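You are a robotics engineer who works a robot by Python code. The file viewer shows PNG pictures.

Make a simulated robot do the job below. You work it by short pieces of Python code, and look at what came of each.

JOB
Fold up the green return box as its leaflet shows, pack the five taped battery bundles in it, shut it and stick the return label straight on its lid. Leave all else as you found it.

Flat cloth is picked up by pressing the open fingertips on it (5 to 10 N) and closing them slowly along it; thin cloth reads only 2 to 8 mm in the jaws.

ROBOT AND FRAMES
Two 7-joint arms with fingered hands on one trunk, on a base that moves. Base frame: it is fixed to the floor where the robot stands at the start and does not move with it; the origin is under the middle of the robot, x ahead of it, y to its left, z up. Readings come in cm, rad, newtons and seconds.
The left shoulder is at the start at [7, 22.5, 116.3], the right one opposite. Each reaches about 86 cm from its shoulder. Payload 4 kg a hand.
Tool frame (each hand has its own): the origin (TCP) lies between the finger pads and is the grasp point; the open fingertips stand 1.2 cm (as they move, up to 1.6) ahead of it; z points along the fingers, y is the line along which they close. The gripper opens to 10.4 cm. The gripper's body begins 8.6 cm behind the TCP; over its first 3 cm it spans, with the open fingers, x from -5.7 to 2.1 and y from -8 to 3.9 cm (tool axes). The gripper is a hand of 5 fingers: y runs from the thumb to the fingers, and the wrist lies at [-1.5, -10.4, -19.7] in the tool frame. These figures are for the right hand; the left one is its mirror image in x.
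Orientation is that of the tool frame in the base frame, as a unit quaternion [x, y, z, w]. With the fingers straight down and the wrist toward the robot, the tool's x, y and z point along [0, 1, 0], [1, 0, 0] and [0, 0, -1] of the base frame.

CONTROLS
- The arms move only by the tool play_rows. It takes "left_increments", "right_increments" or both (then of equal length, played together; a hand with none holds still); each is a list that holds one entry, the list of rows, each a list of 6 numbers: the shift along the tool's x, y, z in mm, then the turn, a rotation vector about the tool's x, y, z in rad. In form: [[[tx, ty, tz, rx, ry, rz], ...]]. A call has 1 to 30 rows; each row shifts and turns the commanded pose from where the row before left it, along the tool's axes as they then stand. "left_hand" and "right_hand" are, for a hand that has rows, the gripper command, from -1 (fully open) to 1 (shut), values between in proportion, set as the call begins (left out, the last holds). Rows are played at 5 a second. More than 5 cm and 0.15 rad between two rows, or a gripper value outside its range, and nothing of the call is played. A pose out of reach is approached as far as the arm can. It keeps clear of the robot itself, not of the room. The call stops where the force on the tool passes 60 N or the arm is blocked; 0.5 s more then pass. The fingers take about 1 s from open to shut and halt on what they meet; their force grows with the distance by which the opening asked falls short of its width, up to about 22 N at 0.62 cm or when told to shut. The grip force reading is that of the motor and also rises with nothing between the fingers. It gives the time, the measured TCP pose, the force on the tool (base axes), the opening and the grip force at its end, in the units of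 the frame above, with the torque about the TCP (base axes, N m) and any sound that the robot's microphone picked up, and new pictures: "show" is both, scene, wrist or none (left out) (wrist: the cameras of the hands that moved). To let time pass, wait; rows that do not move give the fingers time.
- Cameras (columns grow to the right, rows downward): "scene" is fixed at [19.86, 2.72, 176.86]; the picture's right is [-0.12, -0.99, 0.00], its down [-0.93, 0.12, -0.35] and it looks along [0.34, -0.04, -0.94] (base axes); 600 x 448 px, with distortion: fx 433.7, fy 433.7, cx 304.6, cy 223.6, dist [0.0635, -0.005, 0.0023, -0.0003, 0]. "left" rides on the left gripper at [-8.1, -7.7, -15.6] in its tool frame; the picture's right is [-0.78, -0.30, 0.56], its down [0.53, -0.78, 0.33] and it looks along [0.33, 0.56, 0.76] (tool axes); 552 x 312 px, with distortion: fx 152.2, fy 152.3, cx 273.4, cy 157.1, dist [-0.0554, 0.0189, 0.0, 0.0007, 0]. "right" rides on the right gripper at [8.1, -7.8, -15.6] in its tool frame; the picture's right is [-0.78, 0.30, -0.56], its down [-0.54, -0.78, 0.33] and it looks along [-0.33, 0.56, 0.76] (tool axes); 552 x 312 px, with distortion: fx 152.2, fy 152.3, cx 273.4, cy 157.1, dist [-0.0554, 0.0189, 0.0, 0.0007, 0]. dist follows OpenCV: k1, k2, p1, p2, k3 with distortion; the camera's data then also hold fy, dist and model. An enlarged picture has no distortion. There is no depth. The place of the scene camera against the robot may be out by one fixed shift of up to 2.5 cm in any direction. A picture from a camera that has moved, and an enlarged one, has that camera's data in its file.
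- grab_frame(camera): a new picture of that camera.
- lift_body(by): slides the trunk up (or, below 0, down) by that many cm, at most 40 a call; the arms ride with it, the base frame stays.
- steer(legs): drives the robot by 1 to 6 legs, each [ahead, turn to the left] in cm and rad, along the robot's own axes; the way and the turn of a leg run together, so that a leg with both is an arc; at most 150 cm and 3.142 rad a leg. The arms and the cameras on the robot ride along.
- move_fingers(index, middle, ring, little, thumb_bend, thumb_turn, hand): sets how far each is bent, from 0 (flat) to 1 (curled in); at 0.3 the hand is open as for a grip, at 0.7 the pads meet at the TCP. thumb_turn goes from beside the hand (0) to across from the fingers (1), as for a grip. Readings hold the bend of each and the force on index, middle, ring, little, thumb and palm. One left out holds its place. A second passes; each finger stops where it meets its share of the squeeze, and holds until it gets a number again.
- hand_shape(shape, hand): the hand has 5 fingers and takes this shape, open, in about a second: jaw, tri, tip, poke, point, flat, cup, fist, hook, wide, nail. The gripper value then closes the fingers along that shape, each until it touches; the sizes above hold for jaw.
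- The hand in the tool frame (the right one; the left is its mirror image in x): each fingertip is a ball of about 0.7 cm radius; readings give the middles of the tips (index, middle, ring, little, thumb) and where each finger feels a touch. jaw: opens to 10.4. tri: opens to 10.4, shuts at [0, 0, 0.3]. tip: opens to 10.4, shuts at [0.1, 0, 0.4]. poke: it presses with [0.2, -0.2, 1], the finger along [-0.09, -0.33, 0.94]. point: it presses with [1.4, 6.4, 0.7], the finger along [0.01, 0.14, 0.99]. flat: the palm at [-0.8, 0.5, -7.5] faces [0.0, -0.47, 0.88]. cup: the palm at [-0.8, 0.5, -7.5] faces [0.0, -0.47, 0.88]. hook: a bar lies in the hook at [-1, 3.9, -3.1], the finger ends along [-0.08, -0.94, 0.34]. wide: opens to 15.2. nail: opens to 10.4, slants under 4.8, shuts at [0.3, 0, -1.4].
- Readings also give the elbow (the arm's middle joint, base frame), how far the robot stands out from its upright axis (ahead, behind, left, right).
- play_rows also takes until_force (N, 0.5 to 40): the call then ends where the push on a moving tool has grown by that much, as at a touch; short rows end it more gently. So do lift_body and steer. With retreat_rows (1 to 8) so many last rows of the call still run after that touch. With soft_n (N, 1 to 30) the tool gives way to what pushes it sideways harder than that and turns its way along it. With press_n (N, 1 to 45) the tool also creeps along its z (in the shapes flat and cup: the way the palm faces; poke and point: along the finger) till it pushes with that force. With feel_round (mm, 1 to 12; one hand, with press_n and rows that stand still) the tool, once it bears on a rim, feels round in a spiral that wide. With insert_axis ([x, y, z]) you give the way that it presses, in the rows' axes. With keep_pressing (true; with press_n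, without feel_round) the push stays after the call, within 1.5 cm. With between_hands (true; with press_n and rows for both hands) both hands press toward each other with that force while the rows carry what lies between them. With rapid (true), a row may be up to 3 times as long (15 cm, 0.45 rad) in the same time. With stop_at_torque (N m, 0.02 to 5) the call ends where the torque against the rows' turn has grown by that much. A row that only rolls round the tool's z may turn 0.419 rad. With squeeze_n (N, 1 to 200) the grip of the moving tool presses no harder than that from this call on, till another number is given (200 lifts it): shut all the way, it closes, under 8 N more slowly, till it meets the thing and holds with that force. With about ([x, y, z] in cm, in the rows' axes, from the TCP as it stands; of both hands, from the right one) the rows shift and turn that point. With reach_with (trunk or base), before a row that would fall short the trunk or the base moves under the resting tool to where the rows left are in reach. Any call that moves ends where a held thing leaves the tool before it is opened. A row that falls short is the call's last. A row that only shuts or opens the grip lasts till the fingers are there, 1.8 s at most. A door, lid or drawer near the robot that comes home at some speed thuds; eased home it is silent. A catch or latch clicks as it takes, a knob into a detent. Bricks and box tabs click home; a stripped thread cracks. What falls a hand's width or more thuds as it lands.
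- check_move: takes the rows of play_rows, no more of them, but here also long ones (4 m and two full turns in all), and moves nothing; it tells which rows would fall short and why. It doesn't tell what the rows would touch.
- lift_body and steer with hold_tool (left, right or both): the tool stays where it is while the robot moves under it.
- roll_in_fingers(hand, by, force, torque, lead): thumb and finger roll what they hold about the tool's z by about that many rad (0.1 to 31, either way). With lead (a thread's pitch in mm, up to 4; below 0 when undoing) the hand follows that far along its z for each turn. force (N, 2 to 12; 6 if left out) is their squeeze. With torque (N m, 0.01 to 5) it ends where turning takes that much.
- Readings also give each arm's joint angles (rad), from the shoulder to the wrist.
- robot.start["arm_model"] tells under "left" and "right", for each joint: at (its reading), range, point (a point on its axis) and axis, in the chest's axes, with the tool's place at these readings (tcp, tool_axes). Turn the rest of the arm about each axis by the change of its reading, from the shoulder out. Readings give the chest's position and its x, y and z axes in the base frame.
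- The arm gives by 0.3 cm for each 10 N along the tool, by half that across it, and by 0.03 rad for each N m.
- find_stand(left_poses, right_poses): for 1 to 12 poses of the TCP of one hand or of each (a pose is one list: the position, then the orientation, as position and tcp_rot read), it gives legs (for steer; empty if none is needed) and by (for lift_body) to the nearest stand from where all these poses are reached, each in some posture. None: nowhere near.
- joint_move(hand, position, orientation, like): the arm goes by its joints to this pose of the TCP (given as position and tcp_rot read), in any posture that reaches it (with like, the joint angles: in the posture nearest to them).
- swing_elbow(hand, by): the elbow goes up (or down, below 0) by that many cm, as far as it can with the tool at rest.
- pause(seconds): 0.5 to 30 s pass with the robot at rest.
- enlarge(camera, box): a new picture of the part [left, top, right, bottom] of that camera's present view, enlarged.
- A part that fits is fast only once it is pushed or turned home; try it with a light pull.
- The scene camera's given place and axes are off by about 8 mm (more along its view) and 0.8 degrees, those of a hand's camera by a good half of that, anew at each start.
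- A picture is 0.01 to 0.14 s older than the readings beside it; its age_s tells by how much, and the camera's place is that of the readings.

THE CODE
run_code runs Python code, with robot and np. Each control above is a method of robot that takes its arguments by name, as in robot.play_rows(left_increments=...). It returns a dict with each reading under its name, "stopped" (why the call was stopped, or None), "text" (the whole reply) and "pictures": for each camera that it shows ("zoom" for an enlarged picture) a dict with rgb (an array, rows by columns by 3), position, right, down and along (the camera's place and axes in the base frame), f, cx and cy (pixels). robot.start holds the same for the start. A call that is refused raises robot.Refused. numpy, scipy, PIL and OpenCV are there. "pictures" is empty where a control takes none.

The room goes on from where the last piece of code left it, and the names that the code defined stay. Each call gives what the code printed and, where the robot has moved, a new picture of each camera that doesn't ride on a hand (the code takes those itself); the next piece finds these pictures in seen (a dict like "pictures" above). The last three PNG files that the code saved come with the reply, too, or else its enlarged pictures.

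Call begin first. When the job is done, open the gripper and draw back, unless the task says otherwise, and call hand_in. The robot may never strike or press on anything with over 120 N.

Request:
begin()

```text
The code runs in /workdir/runs/start0.
t: 0.0
left_position: [57.94, -2.17, 105.7]
left_tcp_rot: [0.707, 0.707, 0.0, 0.001]
left_contact_force: [-0.1, 0.1, -0.2]
left_moment: [0.03, -0.02, 0.01]
left_grip_width: 10.33
left_grasp_force: 0.1
left_shape: jaw
left_bend: [0.3, 0.3, 0.3, 0.3, 0.3, 0.97]
left_finger forces: [0.0, 0.1, 0.1, 0.0, 0.0, 0.0]
left_fingertips: [[-0.62, 5.83, 0.29], [1.07, 5.86, 0.38], [2.88, 6.0, -0.04], [4.32, 5.7, -1.86], [0.05, -5.86, 0.18]]
left_joint angles: [1.211, 0.019, -0.81, 1.592, 0.447, -1.957, 0.897]
left_elbow: [38.38, 21.83, 105.83]
right_position: [42.0, -44.35, 98.85]
right_tcp_rot: [0.707, 0.707, 0.0, -0.001]
right_contact_force: [-0.2, -0.3, -0.1]
right_moment: [0.0, 0.05, -0.01]
right_grip_width: 10.39
right_grasp_force: 0.0
right_shape: jaw
right_bend: [0.3, 0.3, 0.3, 0.3, 0.3, 0.97]
right_finger forces: [0.0, 0.0, 0.0, 0.1, 0.1, 0.0]
right_fingertips: [[0.59, 5.82, 0.39], [-1.06, 5.94, 0.32], [-2.86, 5.95, 0.0], [-4.34, 5.73, -1.92], [0.0, -5.89, 0.24]]
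right_joint angles: [-0.141, 2.555, -0.595, 2.154, 0.984, 0.087, 1.353]
right_elbow: [12.4, -41.67, 142.48]
trunk travel left (down, up): [-65.8, 28.2]
robot x, y, heading: [0.16, 0.06, 0.0]
stands out: [65.6, 27.0, 30.8, 50.5]
chest position: [-0.01, -0.12, 116.2]
chest axes: [[1.0, 0.0, -0.0002], [0.0, 1.0, 0.0002], [0.0002, -0.0002, 1.0]]
at 0 s; pictures: scene
```

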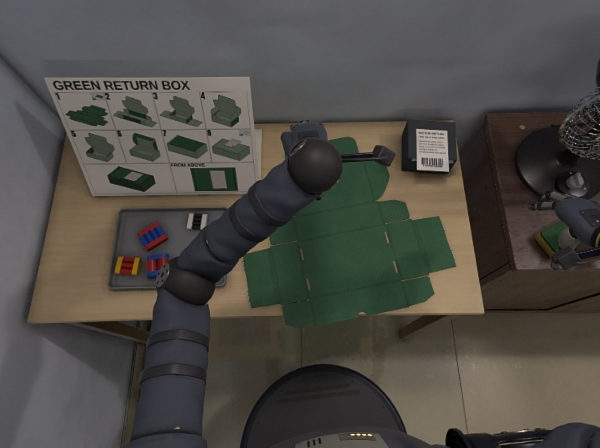

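```python
from PIL import Image
import json
print(robot.start.keys())
def save(p,name):
    Image.fromarray(np.asarray(p['rgb']).astype(np.uint8)).save(name)
r=robot.enlarge(camera='scene',box=[40,70,160,170]); save(r['pictures']['zoom'],'a.png')
print(r['pictures']['zoom']['rgb'].shape)
r=robot.enlarge(camera='scene',box=[145,70,265,170]); save(r['pictures']['zoom'],'b.png')
r=robot.enlarge(camera='scene',box=[85,130,255,205]); save(r['pictures']['zoom'],'c.png')
print(robot.start['arm_model'])
print({k:v for k,v in robot.start['pictures']['scene'].items() if k!='rgb'})
```

```text
dict_keys(['stopped', 'text', 't', 'left_position', 'left_tcp_rot', 'left_contact_force', 'left_moment', 'left_grip_width', 'left_grasp_force', 'left_shape', 'left_bend', 'left_finger forces', 'left_fingertips', 'left_joint angles', 'left_elbow', 'right_position', 'right_tcp_rot', 'right_contact_force', 'right_moment', 'right_grip_width', 'right_grasp_force', 'right_shape', 'right_bend', 'right_finger forces', 'right_fingertips', 'right_joint angles', 'right_elbow', 'trunk travel left (down, up)', 'robot x, y, heading', 'stands out', 'chest position', 'chest axes', 'pictures', 'arm_model'])
(447, 600, 3)
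{'left': {'at': [1.21178, 0.0199, -0.80966, 1.59244, 0.44611, -1.95669, 0.89727], 'range': [[-1.15192, 2.96706], [-0.40143, 2.56563], [-2.56563, 2.56563], [0.03491, 2.51327], [-2.86234, 2.86234], [-2.00713, 2.00713], [-3.00197, 3.00197]], 'point': [[6.98, 15.52, 0.01], [6.98, 22.52, 0.0], [16.25, 22.71, -3.47], [38.38, 21.72, -10.3], [42.6, 14.55, -4.54], [47.56, -0.71, 9.12], [50.87, -0.71, 4.73]], 'axis': [[0.0, -1.0, 0.0002], [0.3512, 0.0002, 0.9363], [-0.9361, -0.0198, 0.3511], [-0.2415, -0.6897, -0.6826], [-0.2354, 0.724, -0.6483], [-0.624, -0.624, -0.4704], [-0.6017, -0.0003, 0.7987]], 'slides': [False, False, False, False, False, False, False], 'tcp': [58.01, -2.21, -10.6], 'tool_axes': [[-0.0006, 1.0, 0.0], [1.0, 0.0006, -0.0001], [-0.0001, 0.0, -1.0]]}, 'right': {'at': [-0.1412, 2.55446, -0.59463, 2.15304, 0.98384, 0.08796, 1.35193], 'range': [[-1.15192, 2.96706], [-0.40143, 2.56563], [-2.56563, 2.56563], [0.03491, 2.51327], [-2.86234, 2.86234], [-2.00713, 2.00713], [-3.00197, 3.00197]], 'point': [[6.98, -15.48, 0.01], [6.98, -22.48, 0.01], [8.14, -27.96, 8.17], [12.39, -41.69, 26.37], [19.24, -43.97, 19.27], [31.56, -45.77, 2.26], [34.87, -45.76, -2.13]], 'axis': [[0.0, -1.0, 0.0002], [-0.9901, 0.0, 0.1405], [0.117, -0.5539, 0.8243], [0.6192, 0.6896, 0.3755], [0.5843, -0.0851, -0.8071], [0.7797, -0.2169, 0.5874], [0.6018, 0.0008, -0.7986]], 'slides': [False, False, False, False, False, False, False], 'tcp': [42.0, -44.25, -17.47], 'tool_axes': [[-0.0007, 1.0, 0.0004], [1.0, 0.0007, 0.0], [0.0, 0.0004, -1.0]]}}
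{'position': array([ 19.86,   2.72, 176.86]), 'right': array([-0.1242, -0.9923,  0.    ]), 'down': array([-0.9304,  0.1165, -0.3476]), 'along': array([ 0.3449, -0.0432, -0.9377]), 'f': 433.7, 'cx': 304.6, 'cy': 223.6, 'fy': 433.7, 'dist': array([ 0.0635, -0.005 ,  0.0023, -0.0003,  0.    ]), 'model': 'radial', 'age_s': 0.028}
at 0 s; pictures: a.png, b.png, c.png
```

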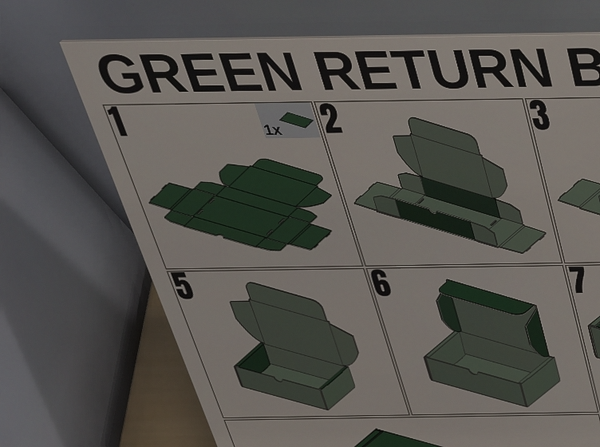

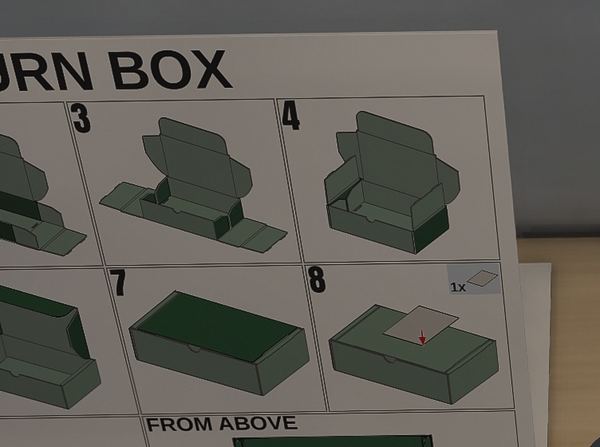

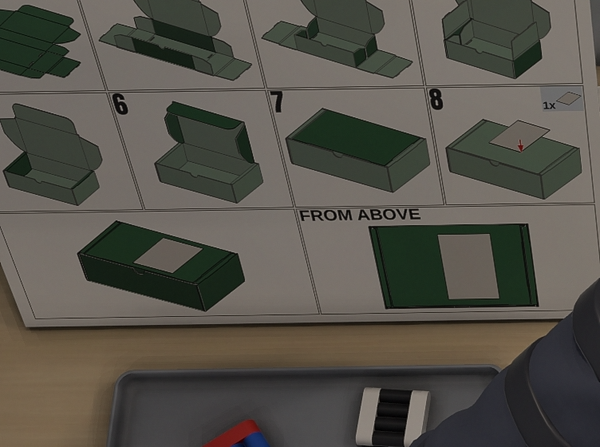

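```python
def zoom(box,cam='scene',gain=1.0):
    r=robot.enlarge(camera=cam,box=box); p=r['pictures']['zoom']
    return p
def br(p,g=1.6):
    return np.clip(np.asarray(p['rgb']).astype(float)*g,0,255).astype(np.uint8)
boxes=[[58,88,118,133],[103,88,163,133],[148,86,208,131],[192,86,252,131],[68,124,128,169],[112,122,172,167],[155,122,215,167],[198,122,258,167]]
ims=[br(zoom(b),1.8) for b in boxes]
print([i.shape for i in ims])
Image.fromarray(np.vstack([np.hstack(ims[0:2]),np.hstack(ims[2:4])])).save('a.png')
Image.fromarray(np.vstack([np.hstack(ims[4:6]),np.hstack(ims[6:8])])).save('b.png')
ims=[br(zoom(b),1.6) for b in [[100,155,160,200],[182,155,242,200],[400,115,480,175],[100,200,220,290]]]
Image.fromarray(np.vstack([np.hstack([i[:446] for i in ims[0:2]]),np.hstack([i[:446] for i in ims[2:4]])])).save('c.png')
```

```text
[(447, 600, 3), (447, 600, 3), (447, 600, 3), (447, 600, 3), (447, 600, 3), (447, 600, 3), (447, 600, 3), (447, 600, 3)]
at 0 s; pictures: a.png, b.png, c.png
```

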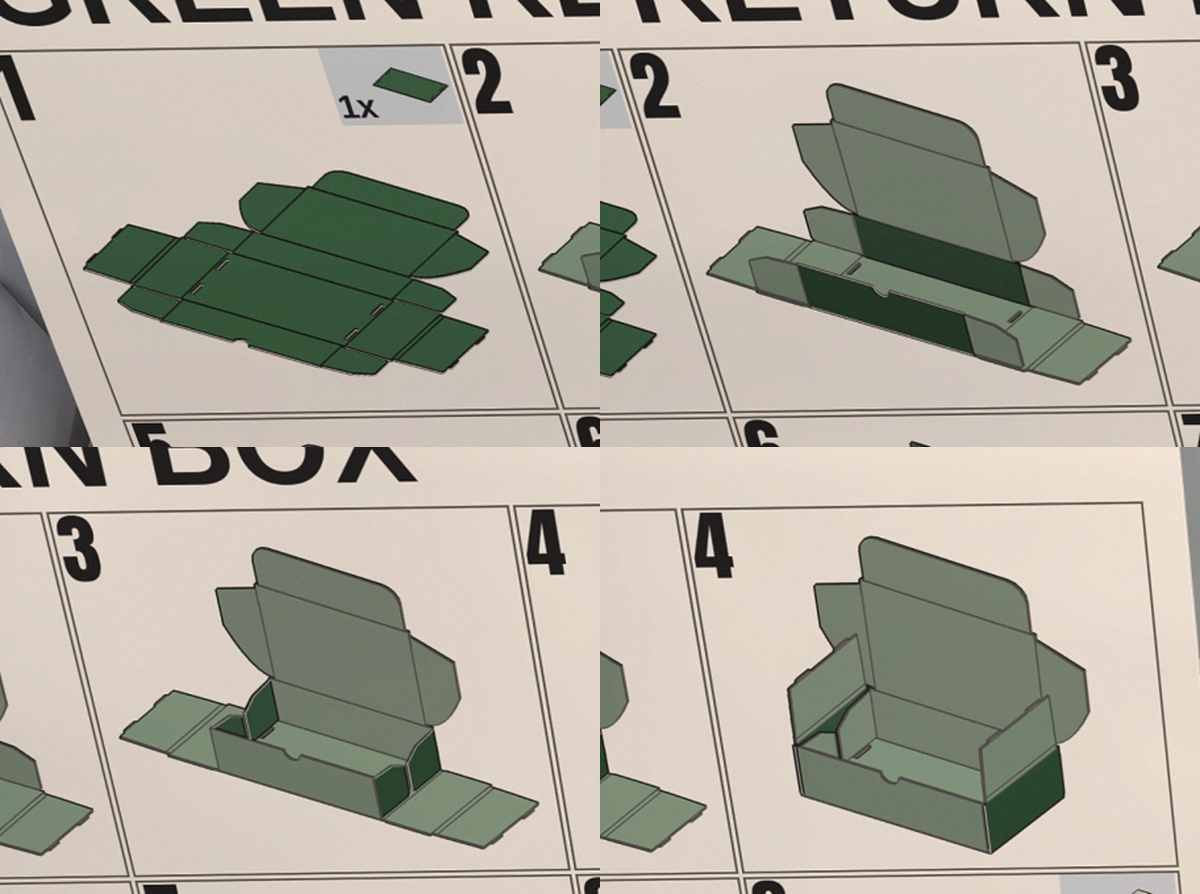

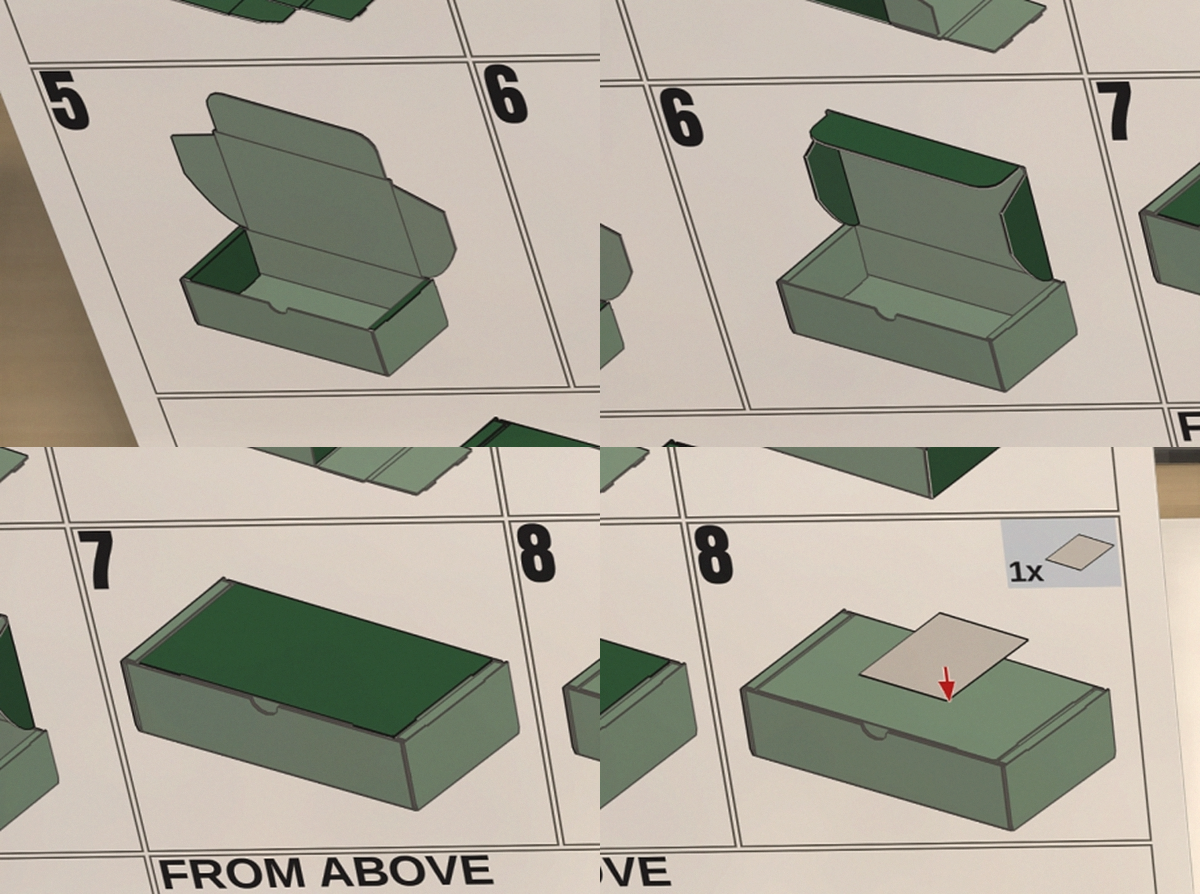

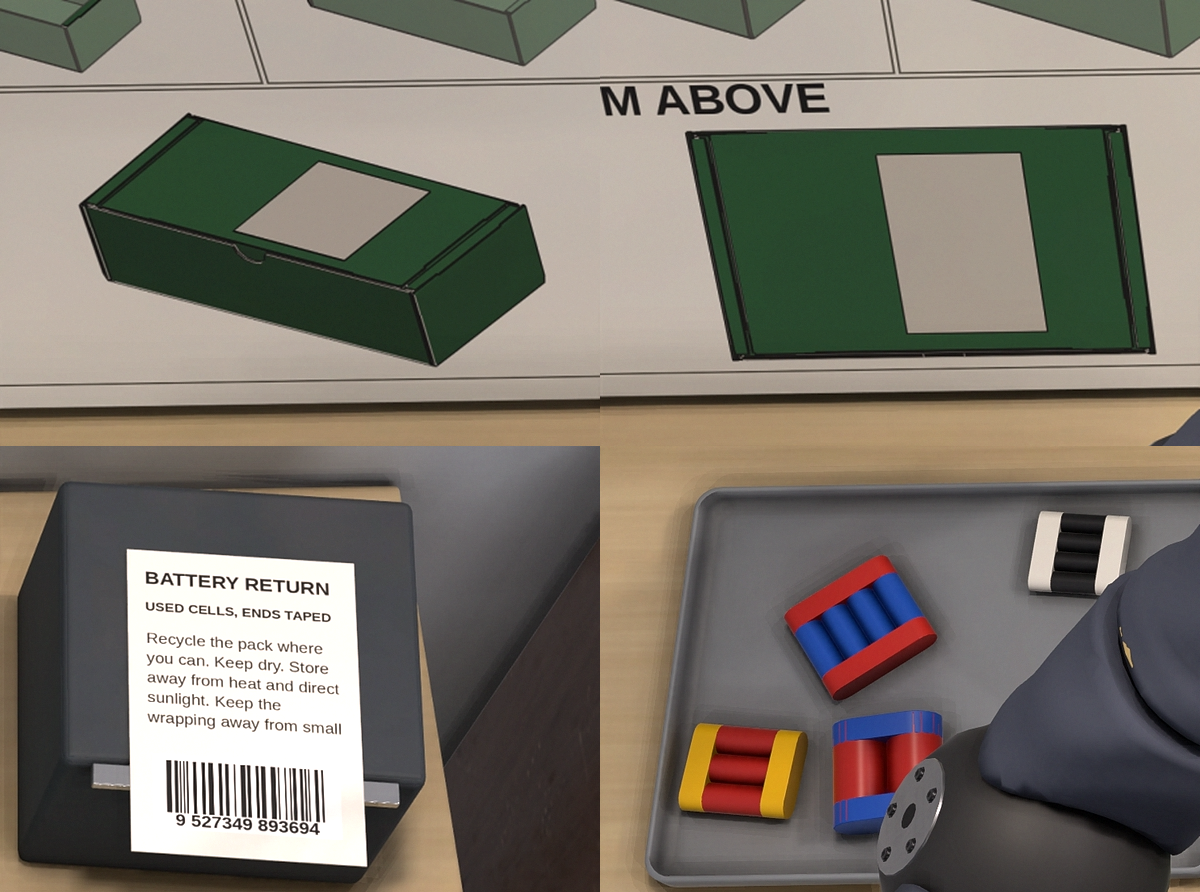

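```python
from scipy.spatial.transform import Rotation as Rot, Slerp
import cv2, time
S={'last':robot.start}
def upd(r):
    if 'left_position' in r: S['last']=r
    return r
def pose(h):
    r=S['last']; return np.array(r[h+'_position'],float), Rot.from_quat(r[h+'_tcp_rot'])
RD=Rot.from_matrix(np.array([[0,1,0],[1,0,0],[0,0,-1]]).T)
def rows_between(p0,R0,p1,R1,n):
    rows=[];sl=Slerp([0,1],Rot.concatenate([R0,R1]))
    pp,RR=p0,R0
    for i in range(1,n+1):
        p=p0+(p1-p0)*i/n; R=sl(i/n)
        rows.append(list(RR.inv().apply(p-pp)*10)+list((RR.inv()*R).as_rotvec()))
        pp,RR=p,R
    return [[float(v) for v in r] for r in rows]
def nrows(p0,R0,p1,R1,step,rstep):
    return max(1,int(np.ceil(np.linalg.norm(p1-p0)/step)),int(np.ceil((R0.inv()*R1).magnitude()/rstep)))
def brief(r,hs=('left','right')):
    for h in hs:
        print(h,'p',r[h+'_position'],'q',r[h+'_tcp_rot'],'F',r[h+'_contact_force'],'w',r[h+'_grip_width'],'ff',r[h+'_finger forces'])
    if r['stopped']: print('STOP',r['stopped'])
    ex=[k for k in r if k not in robot.start]
    for k in ex: print(k,r[k])
def chk(h,p,R=None):
    p0,R0=pose(h); R=R0 if R is None else R
    rows=rows_between(p0,R0,np.array(p,float),R,4)
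    r=robot.check_move(**{h+'_increments':[rows]}); return r['text']
print(chk('left',[30,42,108]))
print(robot.start['text'])
```

```text
every row is in reach
left fingertips at the last pose, as now bent (base frame): [[35.9, 41.3, 107.8], [36.0, 43.0, 107.7], [36.1, 44.7, 108.1], [35.8, 46.2, 110.0], [24.2, 41.9, 107.9]]
t: 0.0
left_position: [57.94, -2.17, 105.7]
left_tcp_rot: [0.707, 0.707, 0.0, 0.001]
left_contact_force: [-0.1, 0.1, -0.2]
left_moment: [0.03, -0.02, 0.01]
left_grip_width: 10.33
left_grasp_force: 0.1
left_shape: jaw
left_bend: [0.3, 0.3, 0.3, 0.3, 0.3, 0.97]
left_finger forces: [0.0, 0.1, 0.1, 0.0, 0.0, 0.0]
left_fingertips: [[-0.62, 5.83, 0.29], [1.07, 5.86, 0.38], [2.88, 6.0, -0.04], [4.32, 5.7, -1.86], [0.05, -5.86, 0.18]]
left_joint angles: [1.211, 0.019, -0.81, 1.592, 0.447, -1.957, 0.897]
left_elbow: [38.38, 21.83, 105.83]
right_position: [42.0, -44.35, 98.85]
right_tcp_rot: [0.707, 0.707, 0.0, -0.001]
right_contact_force: [-0.2, -0.3, -0.1]
right_moment: [0.0, 0.05, -0.01]
right_grip_width: 10.39
right_grasp_force: 0.0
right_shape: jaw
right_bend: [0.3, 0.3, 0.3, 0.3, 0.3, 0.97]
right_finger forces: [0.0, 0.0, 0.0, 0.1, 0.1, 0.0]
right_fingertips: [[0.59, 5.82, 0.39], [-1.06, 5.94, 0.32], [-2.86, 5.95, 0.0], [-4.34, 5.73, -1.92], [0.0, -5.89, 0.24]]
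right_joint angles: [-0.141, 2.555, -0.595, 2.154, 0.984, 0.087, 1.353]
right_elbow: [12.4, -41.67, 142.48]
trunk travel left (down, up): [-65.8, 28.2]
robot x, y, heading: [0.16, 0.06, 0.0]
stands out: [65.6, 27.0, 30.8, 50.5]
chest position: [-0.01, -0.12, 116.2]
chest axes: [[1.0, 0.0, -0.0002], [0.0, 1.0, 0.0002], [0.0002, -0.0002, 1.0]]
at 0 s; pictures: scene
```

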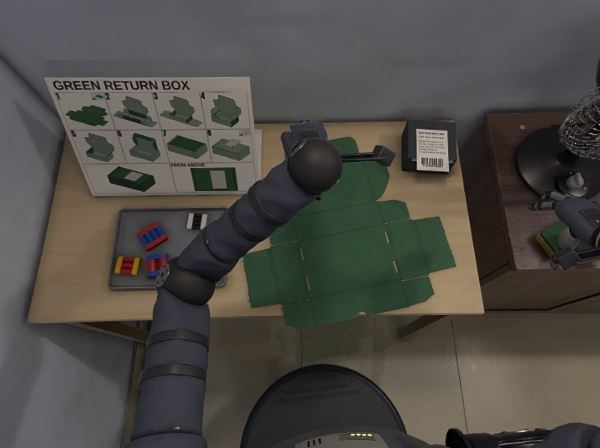

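```python
def play(**kw):
    r=robot.play_rows(**kw); upd(r); return r
def go(h,p=None,R=None,step=3.0,rstep=0.12,grip=None,quiet=False,hold=0,**kw):
    p0,R0=pose(h); p=p0 if p is None else np.array(p,float); R=R0 if R is None else R
    n=nrows(p0,R0,p,R,step,rstep)
    rows=rows_between(p0,R0,p,R,n)+[[0.0]*6]*hold
    for i in range(0,len(rows),30):
        a={h+'_increments':[rows[i:i+30]]}
        if grip is not None: a[h+'_hand']=grip
        r=play(**a,**kw)
        if r['stopped']: break
    if not quiet: brief(r,(h,))
    return r
r=go('left',[28,36,108])
print(r['text'])
```

```text
left p [38.43, 22.93, 107.17] q [0.707, 0.707, 0.0, 0.001] F [0.3, -0.5, 0.5] w 10.37 ff [0.0, 0.0, 0.0, 0.0, 0.0, 0.1]
left hand out of reach, approached as far as the arm can row 12 (row 12: joint 4 at its end (1 is at the shoulder); short by 2.4 cm and 0.0 rad)
left joints allow a turn about the tool's z of [4.189, -2.094]
t: 3.0
left_position: [38.43, 22.93, 107.17]
left_tcp_rot: [0.707, 0.707, 0.0, 0.001]
left_contact_force: [0.3, -0.5, 0.5]
left_moment: [-0.03, 0.04, -0.01]
left_grip_width: 10.37
left_grasp_force: 0.1
left_shape: jaw
left_bend: [0.3, 0.3, 0.3, 0.3, 0.3, 0.97]
left_finger forces: [0.0, 0.0, 0.0, 0.0, 0.0, 0.1]
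left_fingertips: [[-0.62, 5.83, 0.29], [1.07, 5.86, 0.38], [2.88, 6.0, -0.04], [4.32, 5.7, -1.86], [0.05, -5.86, 0.18]]
left_joint angles: [1.508, 1.208, -0.998, 2.517, 1.351, -1.7, 1.223]
left_elbow: [20.38, 52.88, 116.68]
left hand out of reach, approached as far as the arm can: row 12 (row 12: joint 4 at its end (1 is at the shoulder); short by 2.4 cm and 0.0 rad)
right_position: [42.01, -44.36, 98.83]
right_tcp_rot: [0.707, 0.707, 0.001, -0.001]
right_contact_force: [-0.1, -0.2, -0.2]
right_moment: [-0.01, 0.03, 0.04]
right_grip_width: 10.39
right_grasp_force: 0.1
right_shape: jaw
right_bend: [0.3, 0.3, 0.3, 0.3, 0.3, 0.97]
right_finger forces: [0.0, 0.0, 0.1, 0.1, 0.0, 0.1]
right_fingertips: [[0.59, 5.82, 0.39], [-1.06, 5.94, 0.32], [-2.86, 5.95, 0.0], [-4.34, 5.73, -1.92], [0.0, -5.89, 0.24]]
right_joint angles: [-0.14, 2.541, -0.592, 2.152, 0.962, 0.077, 1.368]
right_elbow: [12.34, -42.18, 142.62]
left joints allow a turn about the tool's z of: [4.189, -2.094]
trunk travel left (down, up): [-65.8, 28.2]
robot x, y, heading: [0.16, 0.06, 0.0]
stands out: [49.6, 27.0, 59.6, 50.6]
chest position: [-0.03, 0.05, 116.5]
chest axes: [[1.0, 0.0, 0.0], [0.0, 1.0, 0.0], [0.0, 0.0, 1.0]]
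at 3 s; pictures: scene
```

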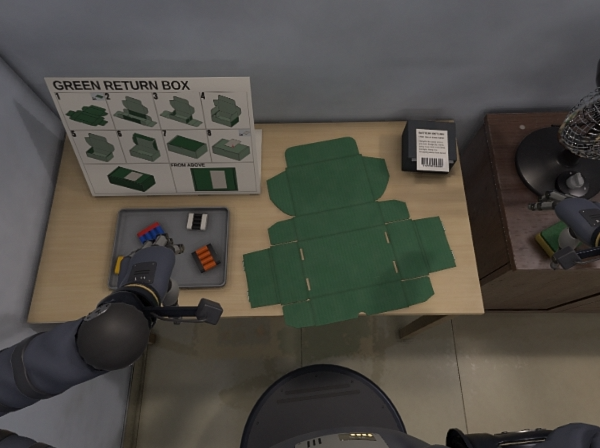

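```python
z1=zoom([235,125,465,335]); Image.fromarray(br(z1,1.5)).save('a.png')
zs=[zoom(b) for b in [[235,225,355,335],[345,205,465,315],[255,130,375,240],[310,130,430,240]]]
print([z['rgb'].shape for z in zs])
Image.fromarray(np.vstack([np.hstack([br(z,1.7) for z in zs[0:2]]),np.hstack([br(z,1.7) for z in zs[2:4]])])).save('b.png')
pl=robot.grab_frame(camera='left')['pictures']['left']; pr=robot.grab_frame(camera='right')['pictures']['right']
Image.fromarray(np.vstack([br(pl,1.2),br(pr,1.2)])).resize((1104,1248)).save('c.png')
print({k:v for k,v in z1.items() if k!='rgb'})
print({k:v for k,v in pl.items() if k!='rgb'})
```

```text
[(447, 600, 3), (447, 600, 3), (447, 600, 3), (447, 600, 3)]
{'position': array([ 19.86,   2.72, 176.86]), 'right': array([-0.1242, -0.9923,  0.    ]), 'down': array([-0.9304,  0.1165, -0.3476]), 'along': array([ 0.3449, -0.0432, -0.9377]), 'f': 926.8, 'cx': 204.2, 'cy': 210.2, 'age_s': 0.026}
{'position': array([ 30.98,  14.81, 122.92]), 'right': array([-0.2966, -0.7759, -0.5568]), 'down': array([-0.7768,  0.5351, -0.3319]), 'along': array([ 0.5555,  0.334 , -0.7615]), 'f': 152.2, 'cx': 273.4, 'cy': 157.1, 'fy': 152.3, 'dist': array([-0.0554,  0.0189,  0.    ,  0.0007,  0.    ]), 'model': 'radial', 'age_s': 0.021}
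at 3 s; pictures: a.png, b.png, c.png
```

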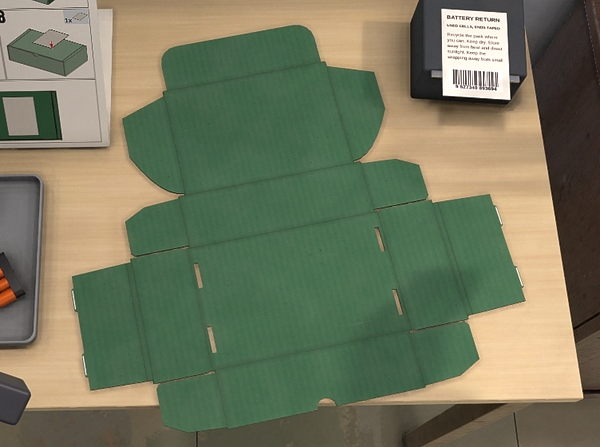

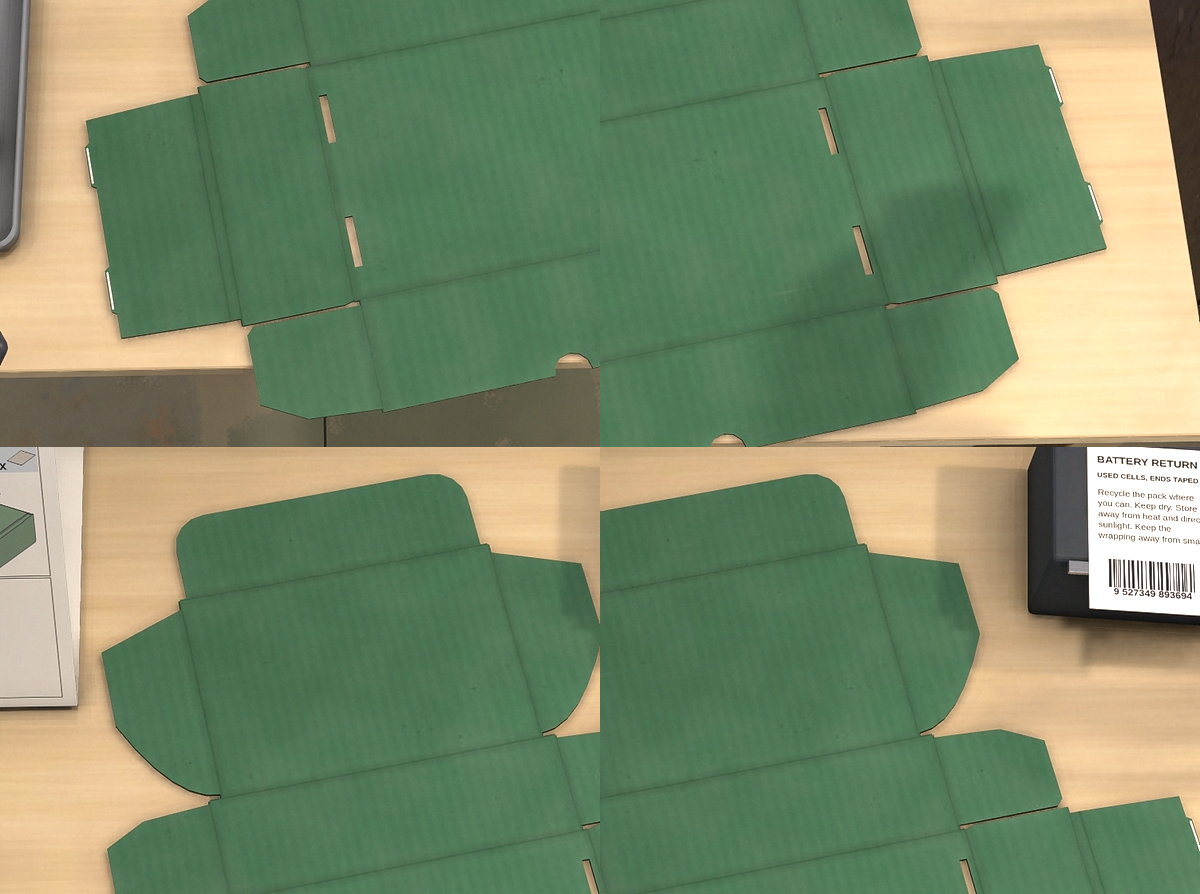

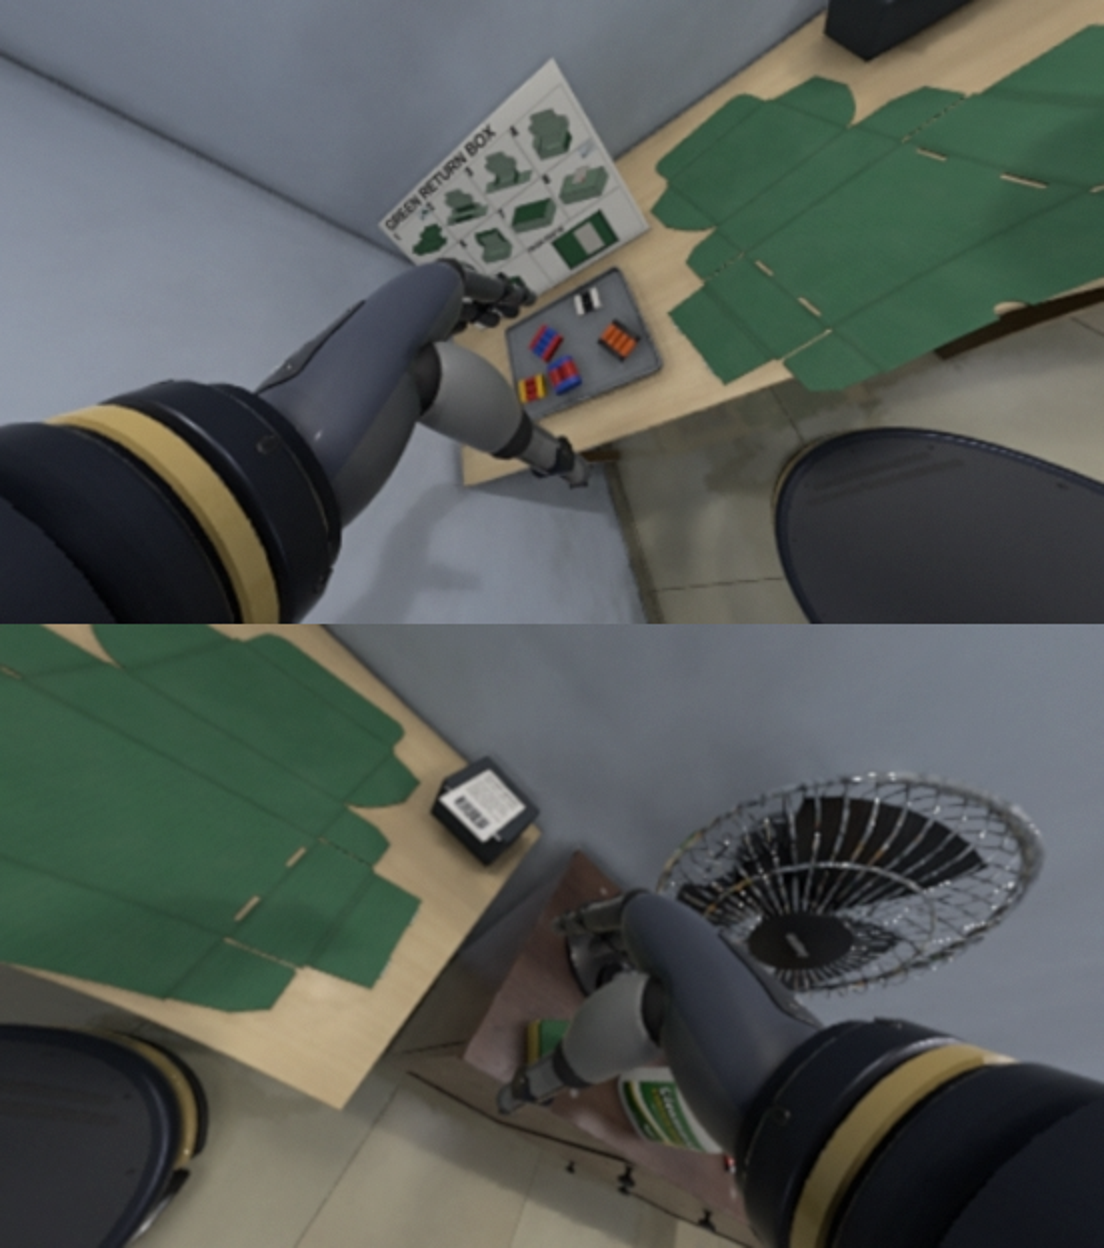

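```python
def ray(p,u,v):
    fy=p.get('fy',p['f'])
    if p.get('dist') is not None:
        K=np.array([[p['f'],0,p['cx']],[0,fy,p['cy']],[0,0,1]])
        xy=cv2.undistortPointsIter(np.array([[[u,v]]],float),K,np.array(p['dist'],float),None,None,(3,100,1e-9))[0,0]
    else: xy=[(u-p['cx'])/p['f'],(v-p['cy'])/fy]
    d=xy[0]*np.array(p['right'])+xy[1]*np.array(p['down'])+np.array(p['along'])
    return np.array(p['position'],float),d/np.linalg.norm(d)
def onz(p,u,v,z):
    o,d=ray(p,u,v); return o+d*(z-o[2])/d[2]
def tri(obs):
    A=np.zeros((3,3));b=np.zeros(3);rs=[ray(*o) for o in obs]
    for o,d in rs:
        M=np.eye(3)-np.outer(d,d);A+=M;b+=M@o
    x=np.linalg.solve(A,b)
    return x,[round(float(np.linalg.norm(np.cross(x-o,d))),2) for o,d in rs]
def proj(p,X):
    X=np.atleast_2d(np.array(X,float))-np.array(p['position'])
    c=np.stack([X@np.array(p['right']),X@np.array(p['down']),X@np.array(p['along'])],1)
    K=np.array([[p['f'],0,p['cx']],[0,p.get('fy',p['f']),p['cy']],[0,0,1]])
    d=np.array(p['dist'],float) if p.get('dist') is not None else np.zeros(5)
    return cv2.projectPoints(c,np.zeros(3),np.zeros(3),K,d)[0][:,0,:]
np.set_printoptions(precision=2,suppress=True)
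print(tri([(z1,198,275),(pl,765/2,268/2)]))
print(tri([(z1,212,340),(pl,809/2,306/2)]))
print(tri([(z1,379,239),(pl,931/2,153/2),(pr,296/2,233/2)]))
print(tri([(z1,397,302),(pl,1023/2,180/2),(pr,246/2,284/2)]))
print(tri([(pl,931/2,153/2),(pr,296/2,233/2)]))
print(tri([(pl,1023/2,180/2),(pr,246/2,284/2)]))
print(tri([(z1,583,399),(pr,342/2,484/2)]))
```

```text
(array([51.31, -0.09, 71.52]), [0.75, 0.75])
(array([43.72, -1.03, 69.69]), [0.64, 0.64])
(array([ 51.66, -20.64,  75.99]), [1.01, 0.87, 0.26])
(array([ 44.06, -21.27,  75.93]), [0.97, 0.76, 0.32])
(array([ 52.12, -20.19,  75.72]), [0.3, 0.3])
(array([ 44.42, -20.83,  75.75]), [0.23, 0.23])
(array([ 30.93, -39.51,  75.86]), [0.68, 0.68])
at 3 s; pictures: none, as the robot has not moved
```

```python
def topview(p,z,xr,yr,s=16,g=1.5,grid=5):
    xs=np.arange(xr[1],xr[0],-1/s); ys=np.arange(yr[1],yr[0],-1/s)
    X,Y=np.meshgrid(xs,ys,indexing='ij')
    P=np.stack([X.ravel(),Y.ravel(),np.full(X.size,z)],1)-np.array(p['position'])
    c=np.stack([P@np.array(p['right']),P@np.array(p['down']),P@np.array(p['along'])],1)
    x=c[:,0]/c[:,2];y=c[:,1]/c[:,2]
    if p.get('dist') is not None:
        k1,k2,p1,p2,k3=p['dist'];r2=x*x+y*y;f=1+k1*r2+k2*r2**2+k3*r2**3
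        x,y=x*f+2*p1*x*y+p2*(r2+2*x*x),y*f+p1*(r2+2*y*y)+2*p2*x*y
    u=(x*p['f']+p['cx']).reshape(X.shape).astype(np.float32);v=(y*p.get('fy',p['f'])+p['cy']).reshape(X.shape).astype(np.float32)
    im=cv2.remap(br(p,g),u,v,cv2.INTER_CUBIC)
    if grid:
        ov=im.copy()
        for xx in np.arange(np.ceil(xr[0]/grid)*grid,xr[1],grid):
            r_=int(round((xr[1]-xx)*s));cv2.line(ov,(0,r_),(im.shape[1],r_),(255,255,0),1);cv2.putText(im,'%g'%xx,(2,r_-2),0,0.45,(255,0,0),1);cv2.putText(ov,'%g'%xx,(2,r_-2),0,0.45,(255,0,0),1)
        for yy in np.arange(np.ceil(yr[0]/grid)*grid,yr[1],grid):
            c_=int(round((yr[1]-yy)*s));cv2.line(ov,(c_,0),(c_,im.shape[0]),(255,255,0),1);cv2.putText(im,'%g'%yy,(c_+2,12),0,0.45,(255,0,0),1);cv2.putText(ov,'%g'%yy,(c_+2,12),0,0.45,(255,0,0),1)
        im=cv2.addWeighted(im,0.7,ov,0.3,0)
    return im
Image.fromarray(topview(z1,75.7,(28,86),(-42,20),s=18)).save('a.png')
names={'base_BL':(zs[0],309,66),'base_FL':(zs[0],360,302),'base_BR':(zs[1],219,74),'base_FR':(zs[1],286,306),
'sideL_out_B':(zs[0],198,88),'sideL_out_F':(zs[0],243,325),'sideL_in_B':(zs[0],190,96),'sideL_in_F':(zs[0],228,322),'sideL_end_B':(zs[0],86,121),'sideL_end_F':(zs[0],122,338),
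'slotLB0':(zs[0],323,96),'slotLB1':(zs[0],332,143),'slotLF0':(zs[0],349,217),'slotLF1':(zs[0],359,266),
'front_L':(zs[0],383,410),'front_R':(zs[1],315,412),'earFL':(zs[0],248,334),'earFL2':(zs[0],260,405),'earFL3':(zs[0],308,417),
'sideR_out_B':(zs[1],327,56),'sideR_out_F':(zs[1],396,284),'sideR_end_B':(zs[1],439,45),'sideR_end_F':(zs[1],506,250),
'back_L':(zs[2],219,800-447),'back_R':(zs[3],333,735-447),'lid_L':(zs[2],186,600-447),'lid_R':(zs[2],480,545-447),'tuck_L':(zs[2],200,515-447),'tuck_R':(zs[2],435,474-447),
'dustL1':(zs[2],102,652-447),'dustL2':(zs[2],116,727-447),'dustR1':(zs[3],360,563-447),'dustR2':(zs[3],380,633-447),'earBL':(zs[0],199,76),'earBL2':(zs[0],188,17)}
P={k:onz(*v,75.7) for k,v in names.items()}
c=(P['base_BL']+P['base_FL']+P['base_BR']+P['base_FR'])/4
ey=P['base_BL']+P['base_FL']-P['base_BR']-P['base_FR'];ey/=np.linalg.norm(ey);ex=np.cross(ey,[0,0,1])
print(c,ex,np.degrees(np.arctan2(ex[1],ex[0])))
for k,v in P.items(): print(k,v[:2],np.array([(v-c)@ex,(v-c)@ey]))
s0=seen['scene']
print('table',[onz(s0,*uv,75.5) for uv in [(27,322),(484,312),(445,121),(68,130)]])
```

```text
[ 46.45 -11.23  75.7 ] [ 1.    0.08 -0.  ] 4.832033727567741
base_BL [52.74  0.4 ] [ 7.25 11.06]
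base_FL [38.29 -0.81] [-7.25 11.07]
base_BR [ 54.71 -21.67] [  7.35 -11.1 ]
base_FR [ 40.05 -22.83] [ -7.35 -11.03]
sideL_out_B [52.2   7.15] [ 7.27 17.83]
sideL_out_F [37.81  5.97] [-7.15 17.86]
sideL_in_B [51.76  7.67] [ 6.88 18.38]
sideL_in_F [38.09  6.8 ] [-6.81 18.67]
sideL_end_B [50.98 13.94] [ 6.64 24.7 ]
sideL_end_F [37.94 12.87] [-6.45 24.73]
slotLB0 [50.77 -0.2 ] [ 5.24 10.62]
slotLB1 [47.83 -0.38] [ 2.29 10.69]
slotLF0 [43.28 -0.81] [-2.27 10.64]
slotLF1 [40.36 -1.02] [-5.21 10.68]
front_L [32.11 -1.31] [-13.45  11.09]
front_R [ 33.81 -23.24] [-13.61 -10.9 ]
earFL [37.27  5.74] [-7.71 17.68]
earFL2 [33.24  5.5 ] [-11.75  17.78]
earFL3 [32.26  2.9 ] [-12.95  15.28]
sideR_out_B [ 55.05 -28.45] [  7.12 -17.89]
sideR_out_F [ 40.54 -29.48] [ -7.43 -17.69]
sideR_end_B [ 54.9  -35.43] [  6.39 -24.83]
sideR_end_F [ 41.74 -36.35] [ -6.81 -24.64]
back_L [59.13  0.2 ] [13.6  10.32]
back_R [ 60.84 -21.12] [ 13.51 -11.07]
lid_L [73.07  0.7 ] [27.53  9.64]
lid_R [ 74.67 -18.7 ] [27.5  -9.83]
tuck_L [79.14 -0.9 ] [33.45  7.54]
tuck_R [ 80.29 -16.65] [33.26 -8.25]
dustL1 [70.06  6.39] [25.01 15.57]
dustL2 [64.78  6.01] [19.72 15.63]
dustR1 [ 72.55 -25.07] [ 24.84 -15.99]
dustR2 [ 67.43 -25.39] [ 19.71 -15.87]
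earBL [52.94  7.02] [ 8.   17.63]
earBL2 [56.75  7.31] [11.83 17.61]
table [array([41.63, 62.7 , 75.5 ]), array([ 30.68, -40.02,  75.5 ]), array([ 81.85, -43.35,  75.5 ]), array([91.3 , 57.02, 75.5 ])]
at 3 s; pictures: a.png
```

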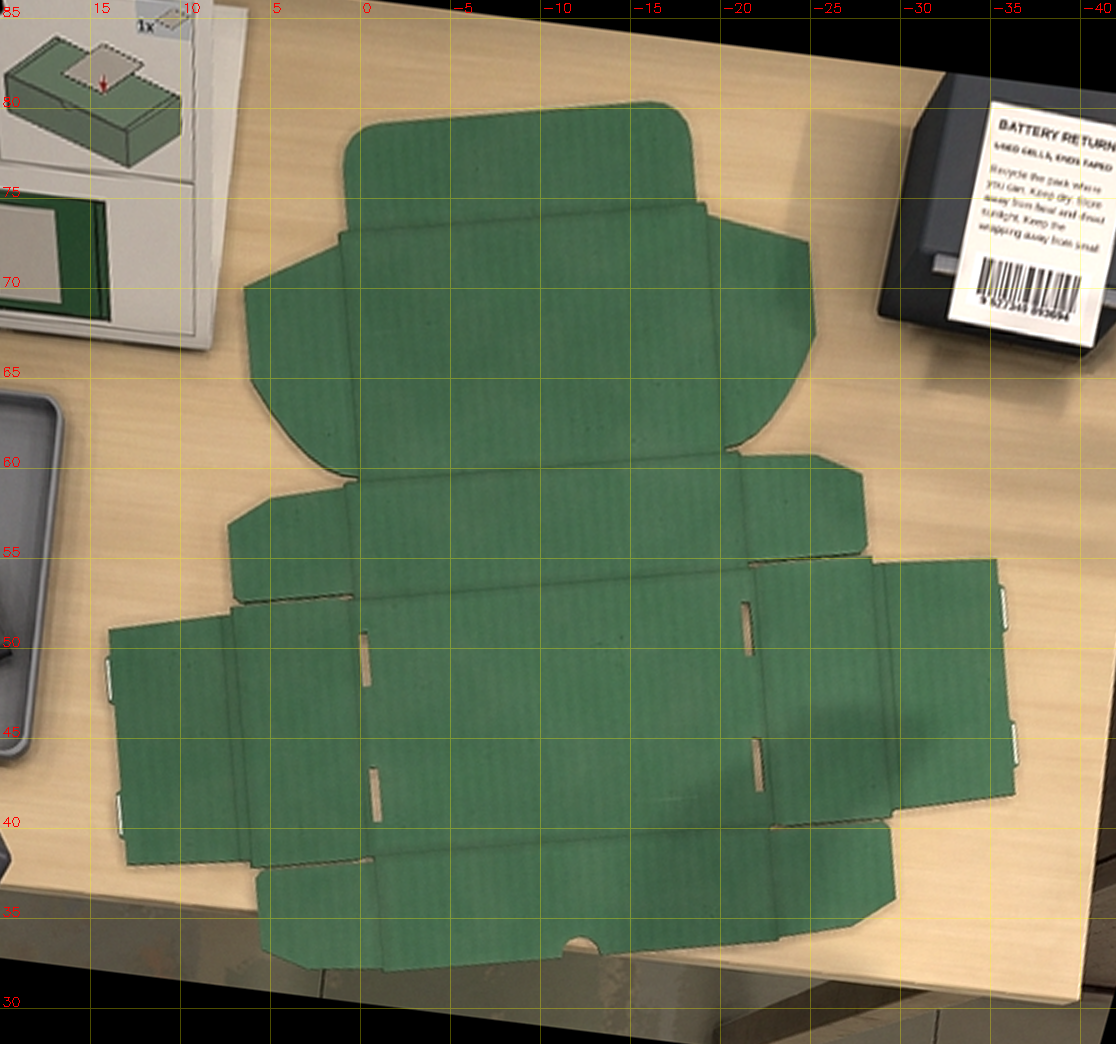

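```python
import datetime; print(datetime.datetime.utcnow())
def mf(h,**kw):
    return upd(robot.move_fingers(hand=h,**kw))
def shape(h,s):
    return upd(robot.hand_shape(shape=s,hand=h))
FK={}
for b in [0,0.1,0.2,0.3,0.4,0.5,0.6,0.7,0.8,0.9,1.0]:
    r=mf('left',index=b,middle=b,ring=b,little=b,thumb_bend=0.0,thumb_turn=0.0)
    FK[b]=np.array(r['left_fingertips']); print(b,r['left_bend'],r['left_fingertips'])
r=mf('left',index=0,middle=0,ring=0,little=0)
TK={}
for tt in [0,0.5,0.97]:
    for b in [0,0.3,0.5,0.7,1.0]:
        r=mf('left',thumb_bend=b,thumb_turn=tt); TK[(tt,b)]=r['left_fingertips'][4]; print(tt,b,r['left_bend'][4:],r['left_fingertips'][4])
for s in ['poke','point','flat','hook','nail','tip','wide','jaw']:
    r=shape('left',s); print(s,r['left_bend'],r['left_fingertips'])
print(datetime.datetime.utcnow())
```

```text
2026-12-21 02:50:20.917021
0 [0.24, 0.08, 0.01, 0.15, 0.04, 0.66] [[-0.88, 6.75, -0.11], [1.04, 9.64, -1.19], [3.25, 9.56, -2.04], [5.04, 6.62, -2.54], [-4.69, -7.7, -1.65]]
0.1 [0.2, 0.1, 0.09, 0.1, 0.02, 0.3] [[-0.76, 7.2, -0.37], [0.98, 9.27, -0.68], [3.05, 8.8, -1.49], [5.1, 7.15, -3.03], [-8.98, -6.48, -4.87]]
0.2 [0.19, 0.2, 0.2, 0.18, 0.03, 0.03] [[-0.74, 7.25, -0.42], [1.03, 7.63, -0.01], [2.94, 7.33, -0.53], [4.6, 6.35, -2.36], [-10.68, -4.72, -8.72]]
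0.3 [0.3, 0.3, 0.3, 0.29, 0.0, 0.02] [[-0.68, 5.9, 0.31], [1.13, 5.92, 0.5], [2.7, 5.98, 0.02], [4.4, 5.62, -2.0], [-10.64, -4.7, -8.98]]
0.4 [0.3, 0.4, 0.4, 0.39, 0.0, 0.02] [[-0.6, 5.88, 0.13], [1.04, 4.56, 0.39], [2.67, 4.67, -0.02], [4.24, 4.74, -1.41], [-10.64, -4.7, -8.98]]
0.5 [0.47, 0.5, 0.5, 0.41, 0.0, 0.02] [[-0.65, 3.61, 0.51], [1.15, 3.32, 0.41], [2.7, 3.45, 0.06], [4.53, 4.68, -1.45], [-10.64, -4.7, -8.98]]
0.6 [0.6, 0.6, 0.6, 0.5, 0.0, 0.02] [[-0.63, 2.04, 0.37], [1.13, 2.04, 0.41], [2.68, 2.05, 0.01], [4.24, 3.4, -1.13], [-10.64, -4.7, -8.98]]
0.7 [0.69, 0.7, 0.7, 0.68, 0.0, 0.02] [[-0.65, 0.81, 0.39], [1.11, 0.72, 0.41], [2.64, 0.86, -0.02], [4.15, 1.19, -1.27], [-10.64, -4.7, -8.98]]
0.8 [0.75, 0.78, 0.79, 0.74, 0.0, 0.02] [[-0.44, -0.46, -0.27], [0.95, -0.83, -1.04], [2.49, -1.01, -1.62], [4.08, -0.03, -1.66], [-10.64, -4.7, -8.98]]
0.9 [0.82, 0.87, 0.88, 0.81, 0.0, 0.02] [[-0.44, -1.51, -1.78], [0.95, -1.54, -3.33], [2.38, -1.82, -3.91], [3.37, -1.3, -2.83], [-10.64, -4.7, -8.98]]
1.0 [0.89, 0.97, 0.98, 0.88, 0.0, 0.02] [[-0.49, -1.71, -3.63], [0.88, -1.19, -5.31], [2.42, -1.29, -5.85], [3.07, -1.9, -4.22], [-10.64, -4.7, -8.98]]
0 0 [0.0, 0.02] [-10.64, -4.7, -8.98]
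0 0.3 [0.34, 0.02] [-10.76, -2.95, -7.89]
0 0.5 [0.4, 0.09] [-10.0, -0.41, -7.55]
0 0.7 [0.33, 0.06] [-9.59, 1.29, -6.96]
0 1.0 [0.96, 0.22] [-5.9, 4.04, -5.35]
0.5 0 [0.3, 0.38] [-8.15, -5.53, -3.01]
0.5 0.3 [0.31, 0.5] [-7.07, -5.54, -2.12]
0.5 0.5 [0.32, 0.56] [-7.1, -4.72, -1.76]
0.5 0.7 [0.32, 0.48] [-6.4, -2.1, -1.04]
0.5 1.0 [0.94, 0.24] [-3.93, 2.96, -2.8]
0.97 0 [0.17, 0.39] [-7.55, -6.24, -2.94]
0.97 0.3 [0.3, 0.81] [-2.6, -6.05, -0.08]
0.97 0.5 [0.32, 1.0] [-0.22, -5.18, 0.29]
0.97 0.7 [0.32, 1.0] [-0.3, -1.77, 0.61]
0.97 1.0 [0.78, 0.82] [-0.8, 1.38, -0.29]
poke [0.7, 0.91, 0.93, 0.93, 1.0, 0.96] [[-0.22, 0.26, 0.45], [0.92, -0.21, -4.51], [2.57, -0.73, -5.34], [3.88, -0.75, -5.66], [-0.98, 0.06, -3.91]]
point [0.26, 0.96, 0.97, 0.96, 1.0, 0.57] [[-1.36, 6.66, -0.19], [0.92, -0.74, -5.27], [2.54, -1.17, -5.88], [3.7, -0.97, -6.12], [-1.9, 3.39, -2.81]]
flat [0.01, 0.02, 0.05, 0.15, 0.33, 0.1] [[-1.15, 9.52, -2.45], [1.1, 10.34, -1.52], [3.16, 9.21, -1.99], [5.42, 6.72, -2.81], [-4.22, 5.58, -4.78]]
hook [0.55, 0.5, 0.54, 0.61, 0.76, 0.17] [[-0.82, 3.69, -1.4], [1.03, 3.89, -0.86], [2.81, 3.41, -1.35], [4.79, 2.62, -2.8], [-4.84, 4.85, -4.13]]
nail [0.32, 0.91, 0.93, 0.94, 0.32, 0.92] [[0.03, 5.7, 0.28], [0.95, -0.22, -4.5], [2.64, -0.6, -5.16], [3.7, -0.79, -5.91], [-0.79, -5.52, 0.35]]
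tip [0.3, 0.93, 0.95, 0.96, 0.33, 0.97] [[0.03, 5.81, 0.21], [0.91, -0.42, -4.72], [2.46, -0.72, -5.53], [3.64, -0.82, -6.08], [0.04, -5.99, 0.24]]
wide [0.14, 0.19, 0.16, 0.12, 0.0, 1.0] [[-0.57, 8.19, -1.31], [1.04, 7.84, -0.96], [2.88, 7.94, -1.37], [4.63, 7.08, -3.02], [-0.13, -8.41, -1.38]]
jaw [0.31, 0.28, 0.29, 0.27, 0.22, 1.0] [[-0.63, 5.87, 0.17], [1.08, 6.27, 0.32], [2.7, 6.14, -0.1], [4.45, 6.05, -2.13], [-0.07, -6.09, 0.12]]
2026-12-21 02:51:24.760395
at 46 s; pictures: scene
```

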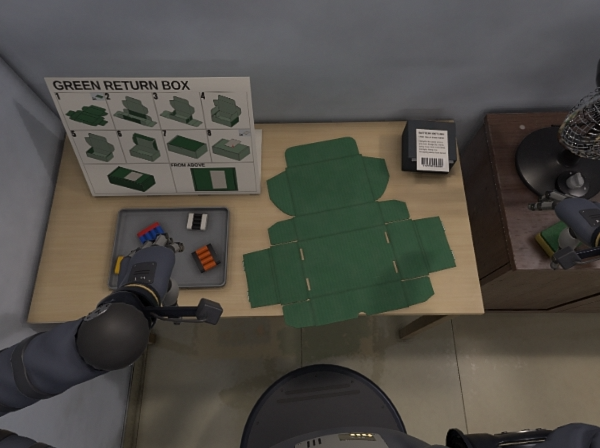

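```python
def ori(yaw=0,pitch=0,roll=0,spin=0):
    return Rot.from_euler('z',yaw,degrees=True)*Rot.from_euler('x',roll,degrees=True)*Rot.from_euler('y',-pitch,degrees=True)*RD*Rot.from_euler('z',spin,degrees=True)
def tips(h):
    p,R=pose(h); return p+R.apply(np.array(S['last'][h+'_fingertips']))
print(chk('right',[42,-25,99]))
r=go('right',[42,-25,99])
print(r['right_joint angles'],r['right_elbow'])
print(chk('right',[46,-18,86],ori(60,20)))
```

```text
every row is in reach
right fingertips at the last pose, as now bent (base frame): [[47.8, -24.3, 98.6], [47.9, -26.0, 98.5], [47.9, -27.7, 98.9], [47.7, -29.2, 100.8], [36.1, -24.9, 98.8]]
right p [41.99, -24.67, 98.85] q [0.707, 0.707, -0.001, -0.001] F [-0.3, -0.1, -0.3] w 10.39 ff [0.0, 0.0, 0.1, 0.0, 0.0, 0.0]
right joints allow a turn about the tool's z of [1.745, -0.524]
[-0.351, 2.314, 0.232, 2.471, 1.044, -0.742, 1.613] [16.53, -46.62, 136.75]
every row is in reach
right fingertips at the last pose, as now bent (base frame): [[48.3, -13.1, 87.8], [49.8, -13.8, 87.7], [51.2, -14.8, 88.1], [52.1, -16.3, 89.8], [43.3, -22.9, 83.9]]
at 50 s; pictures: scene
```

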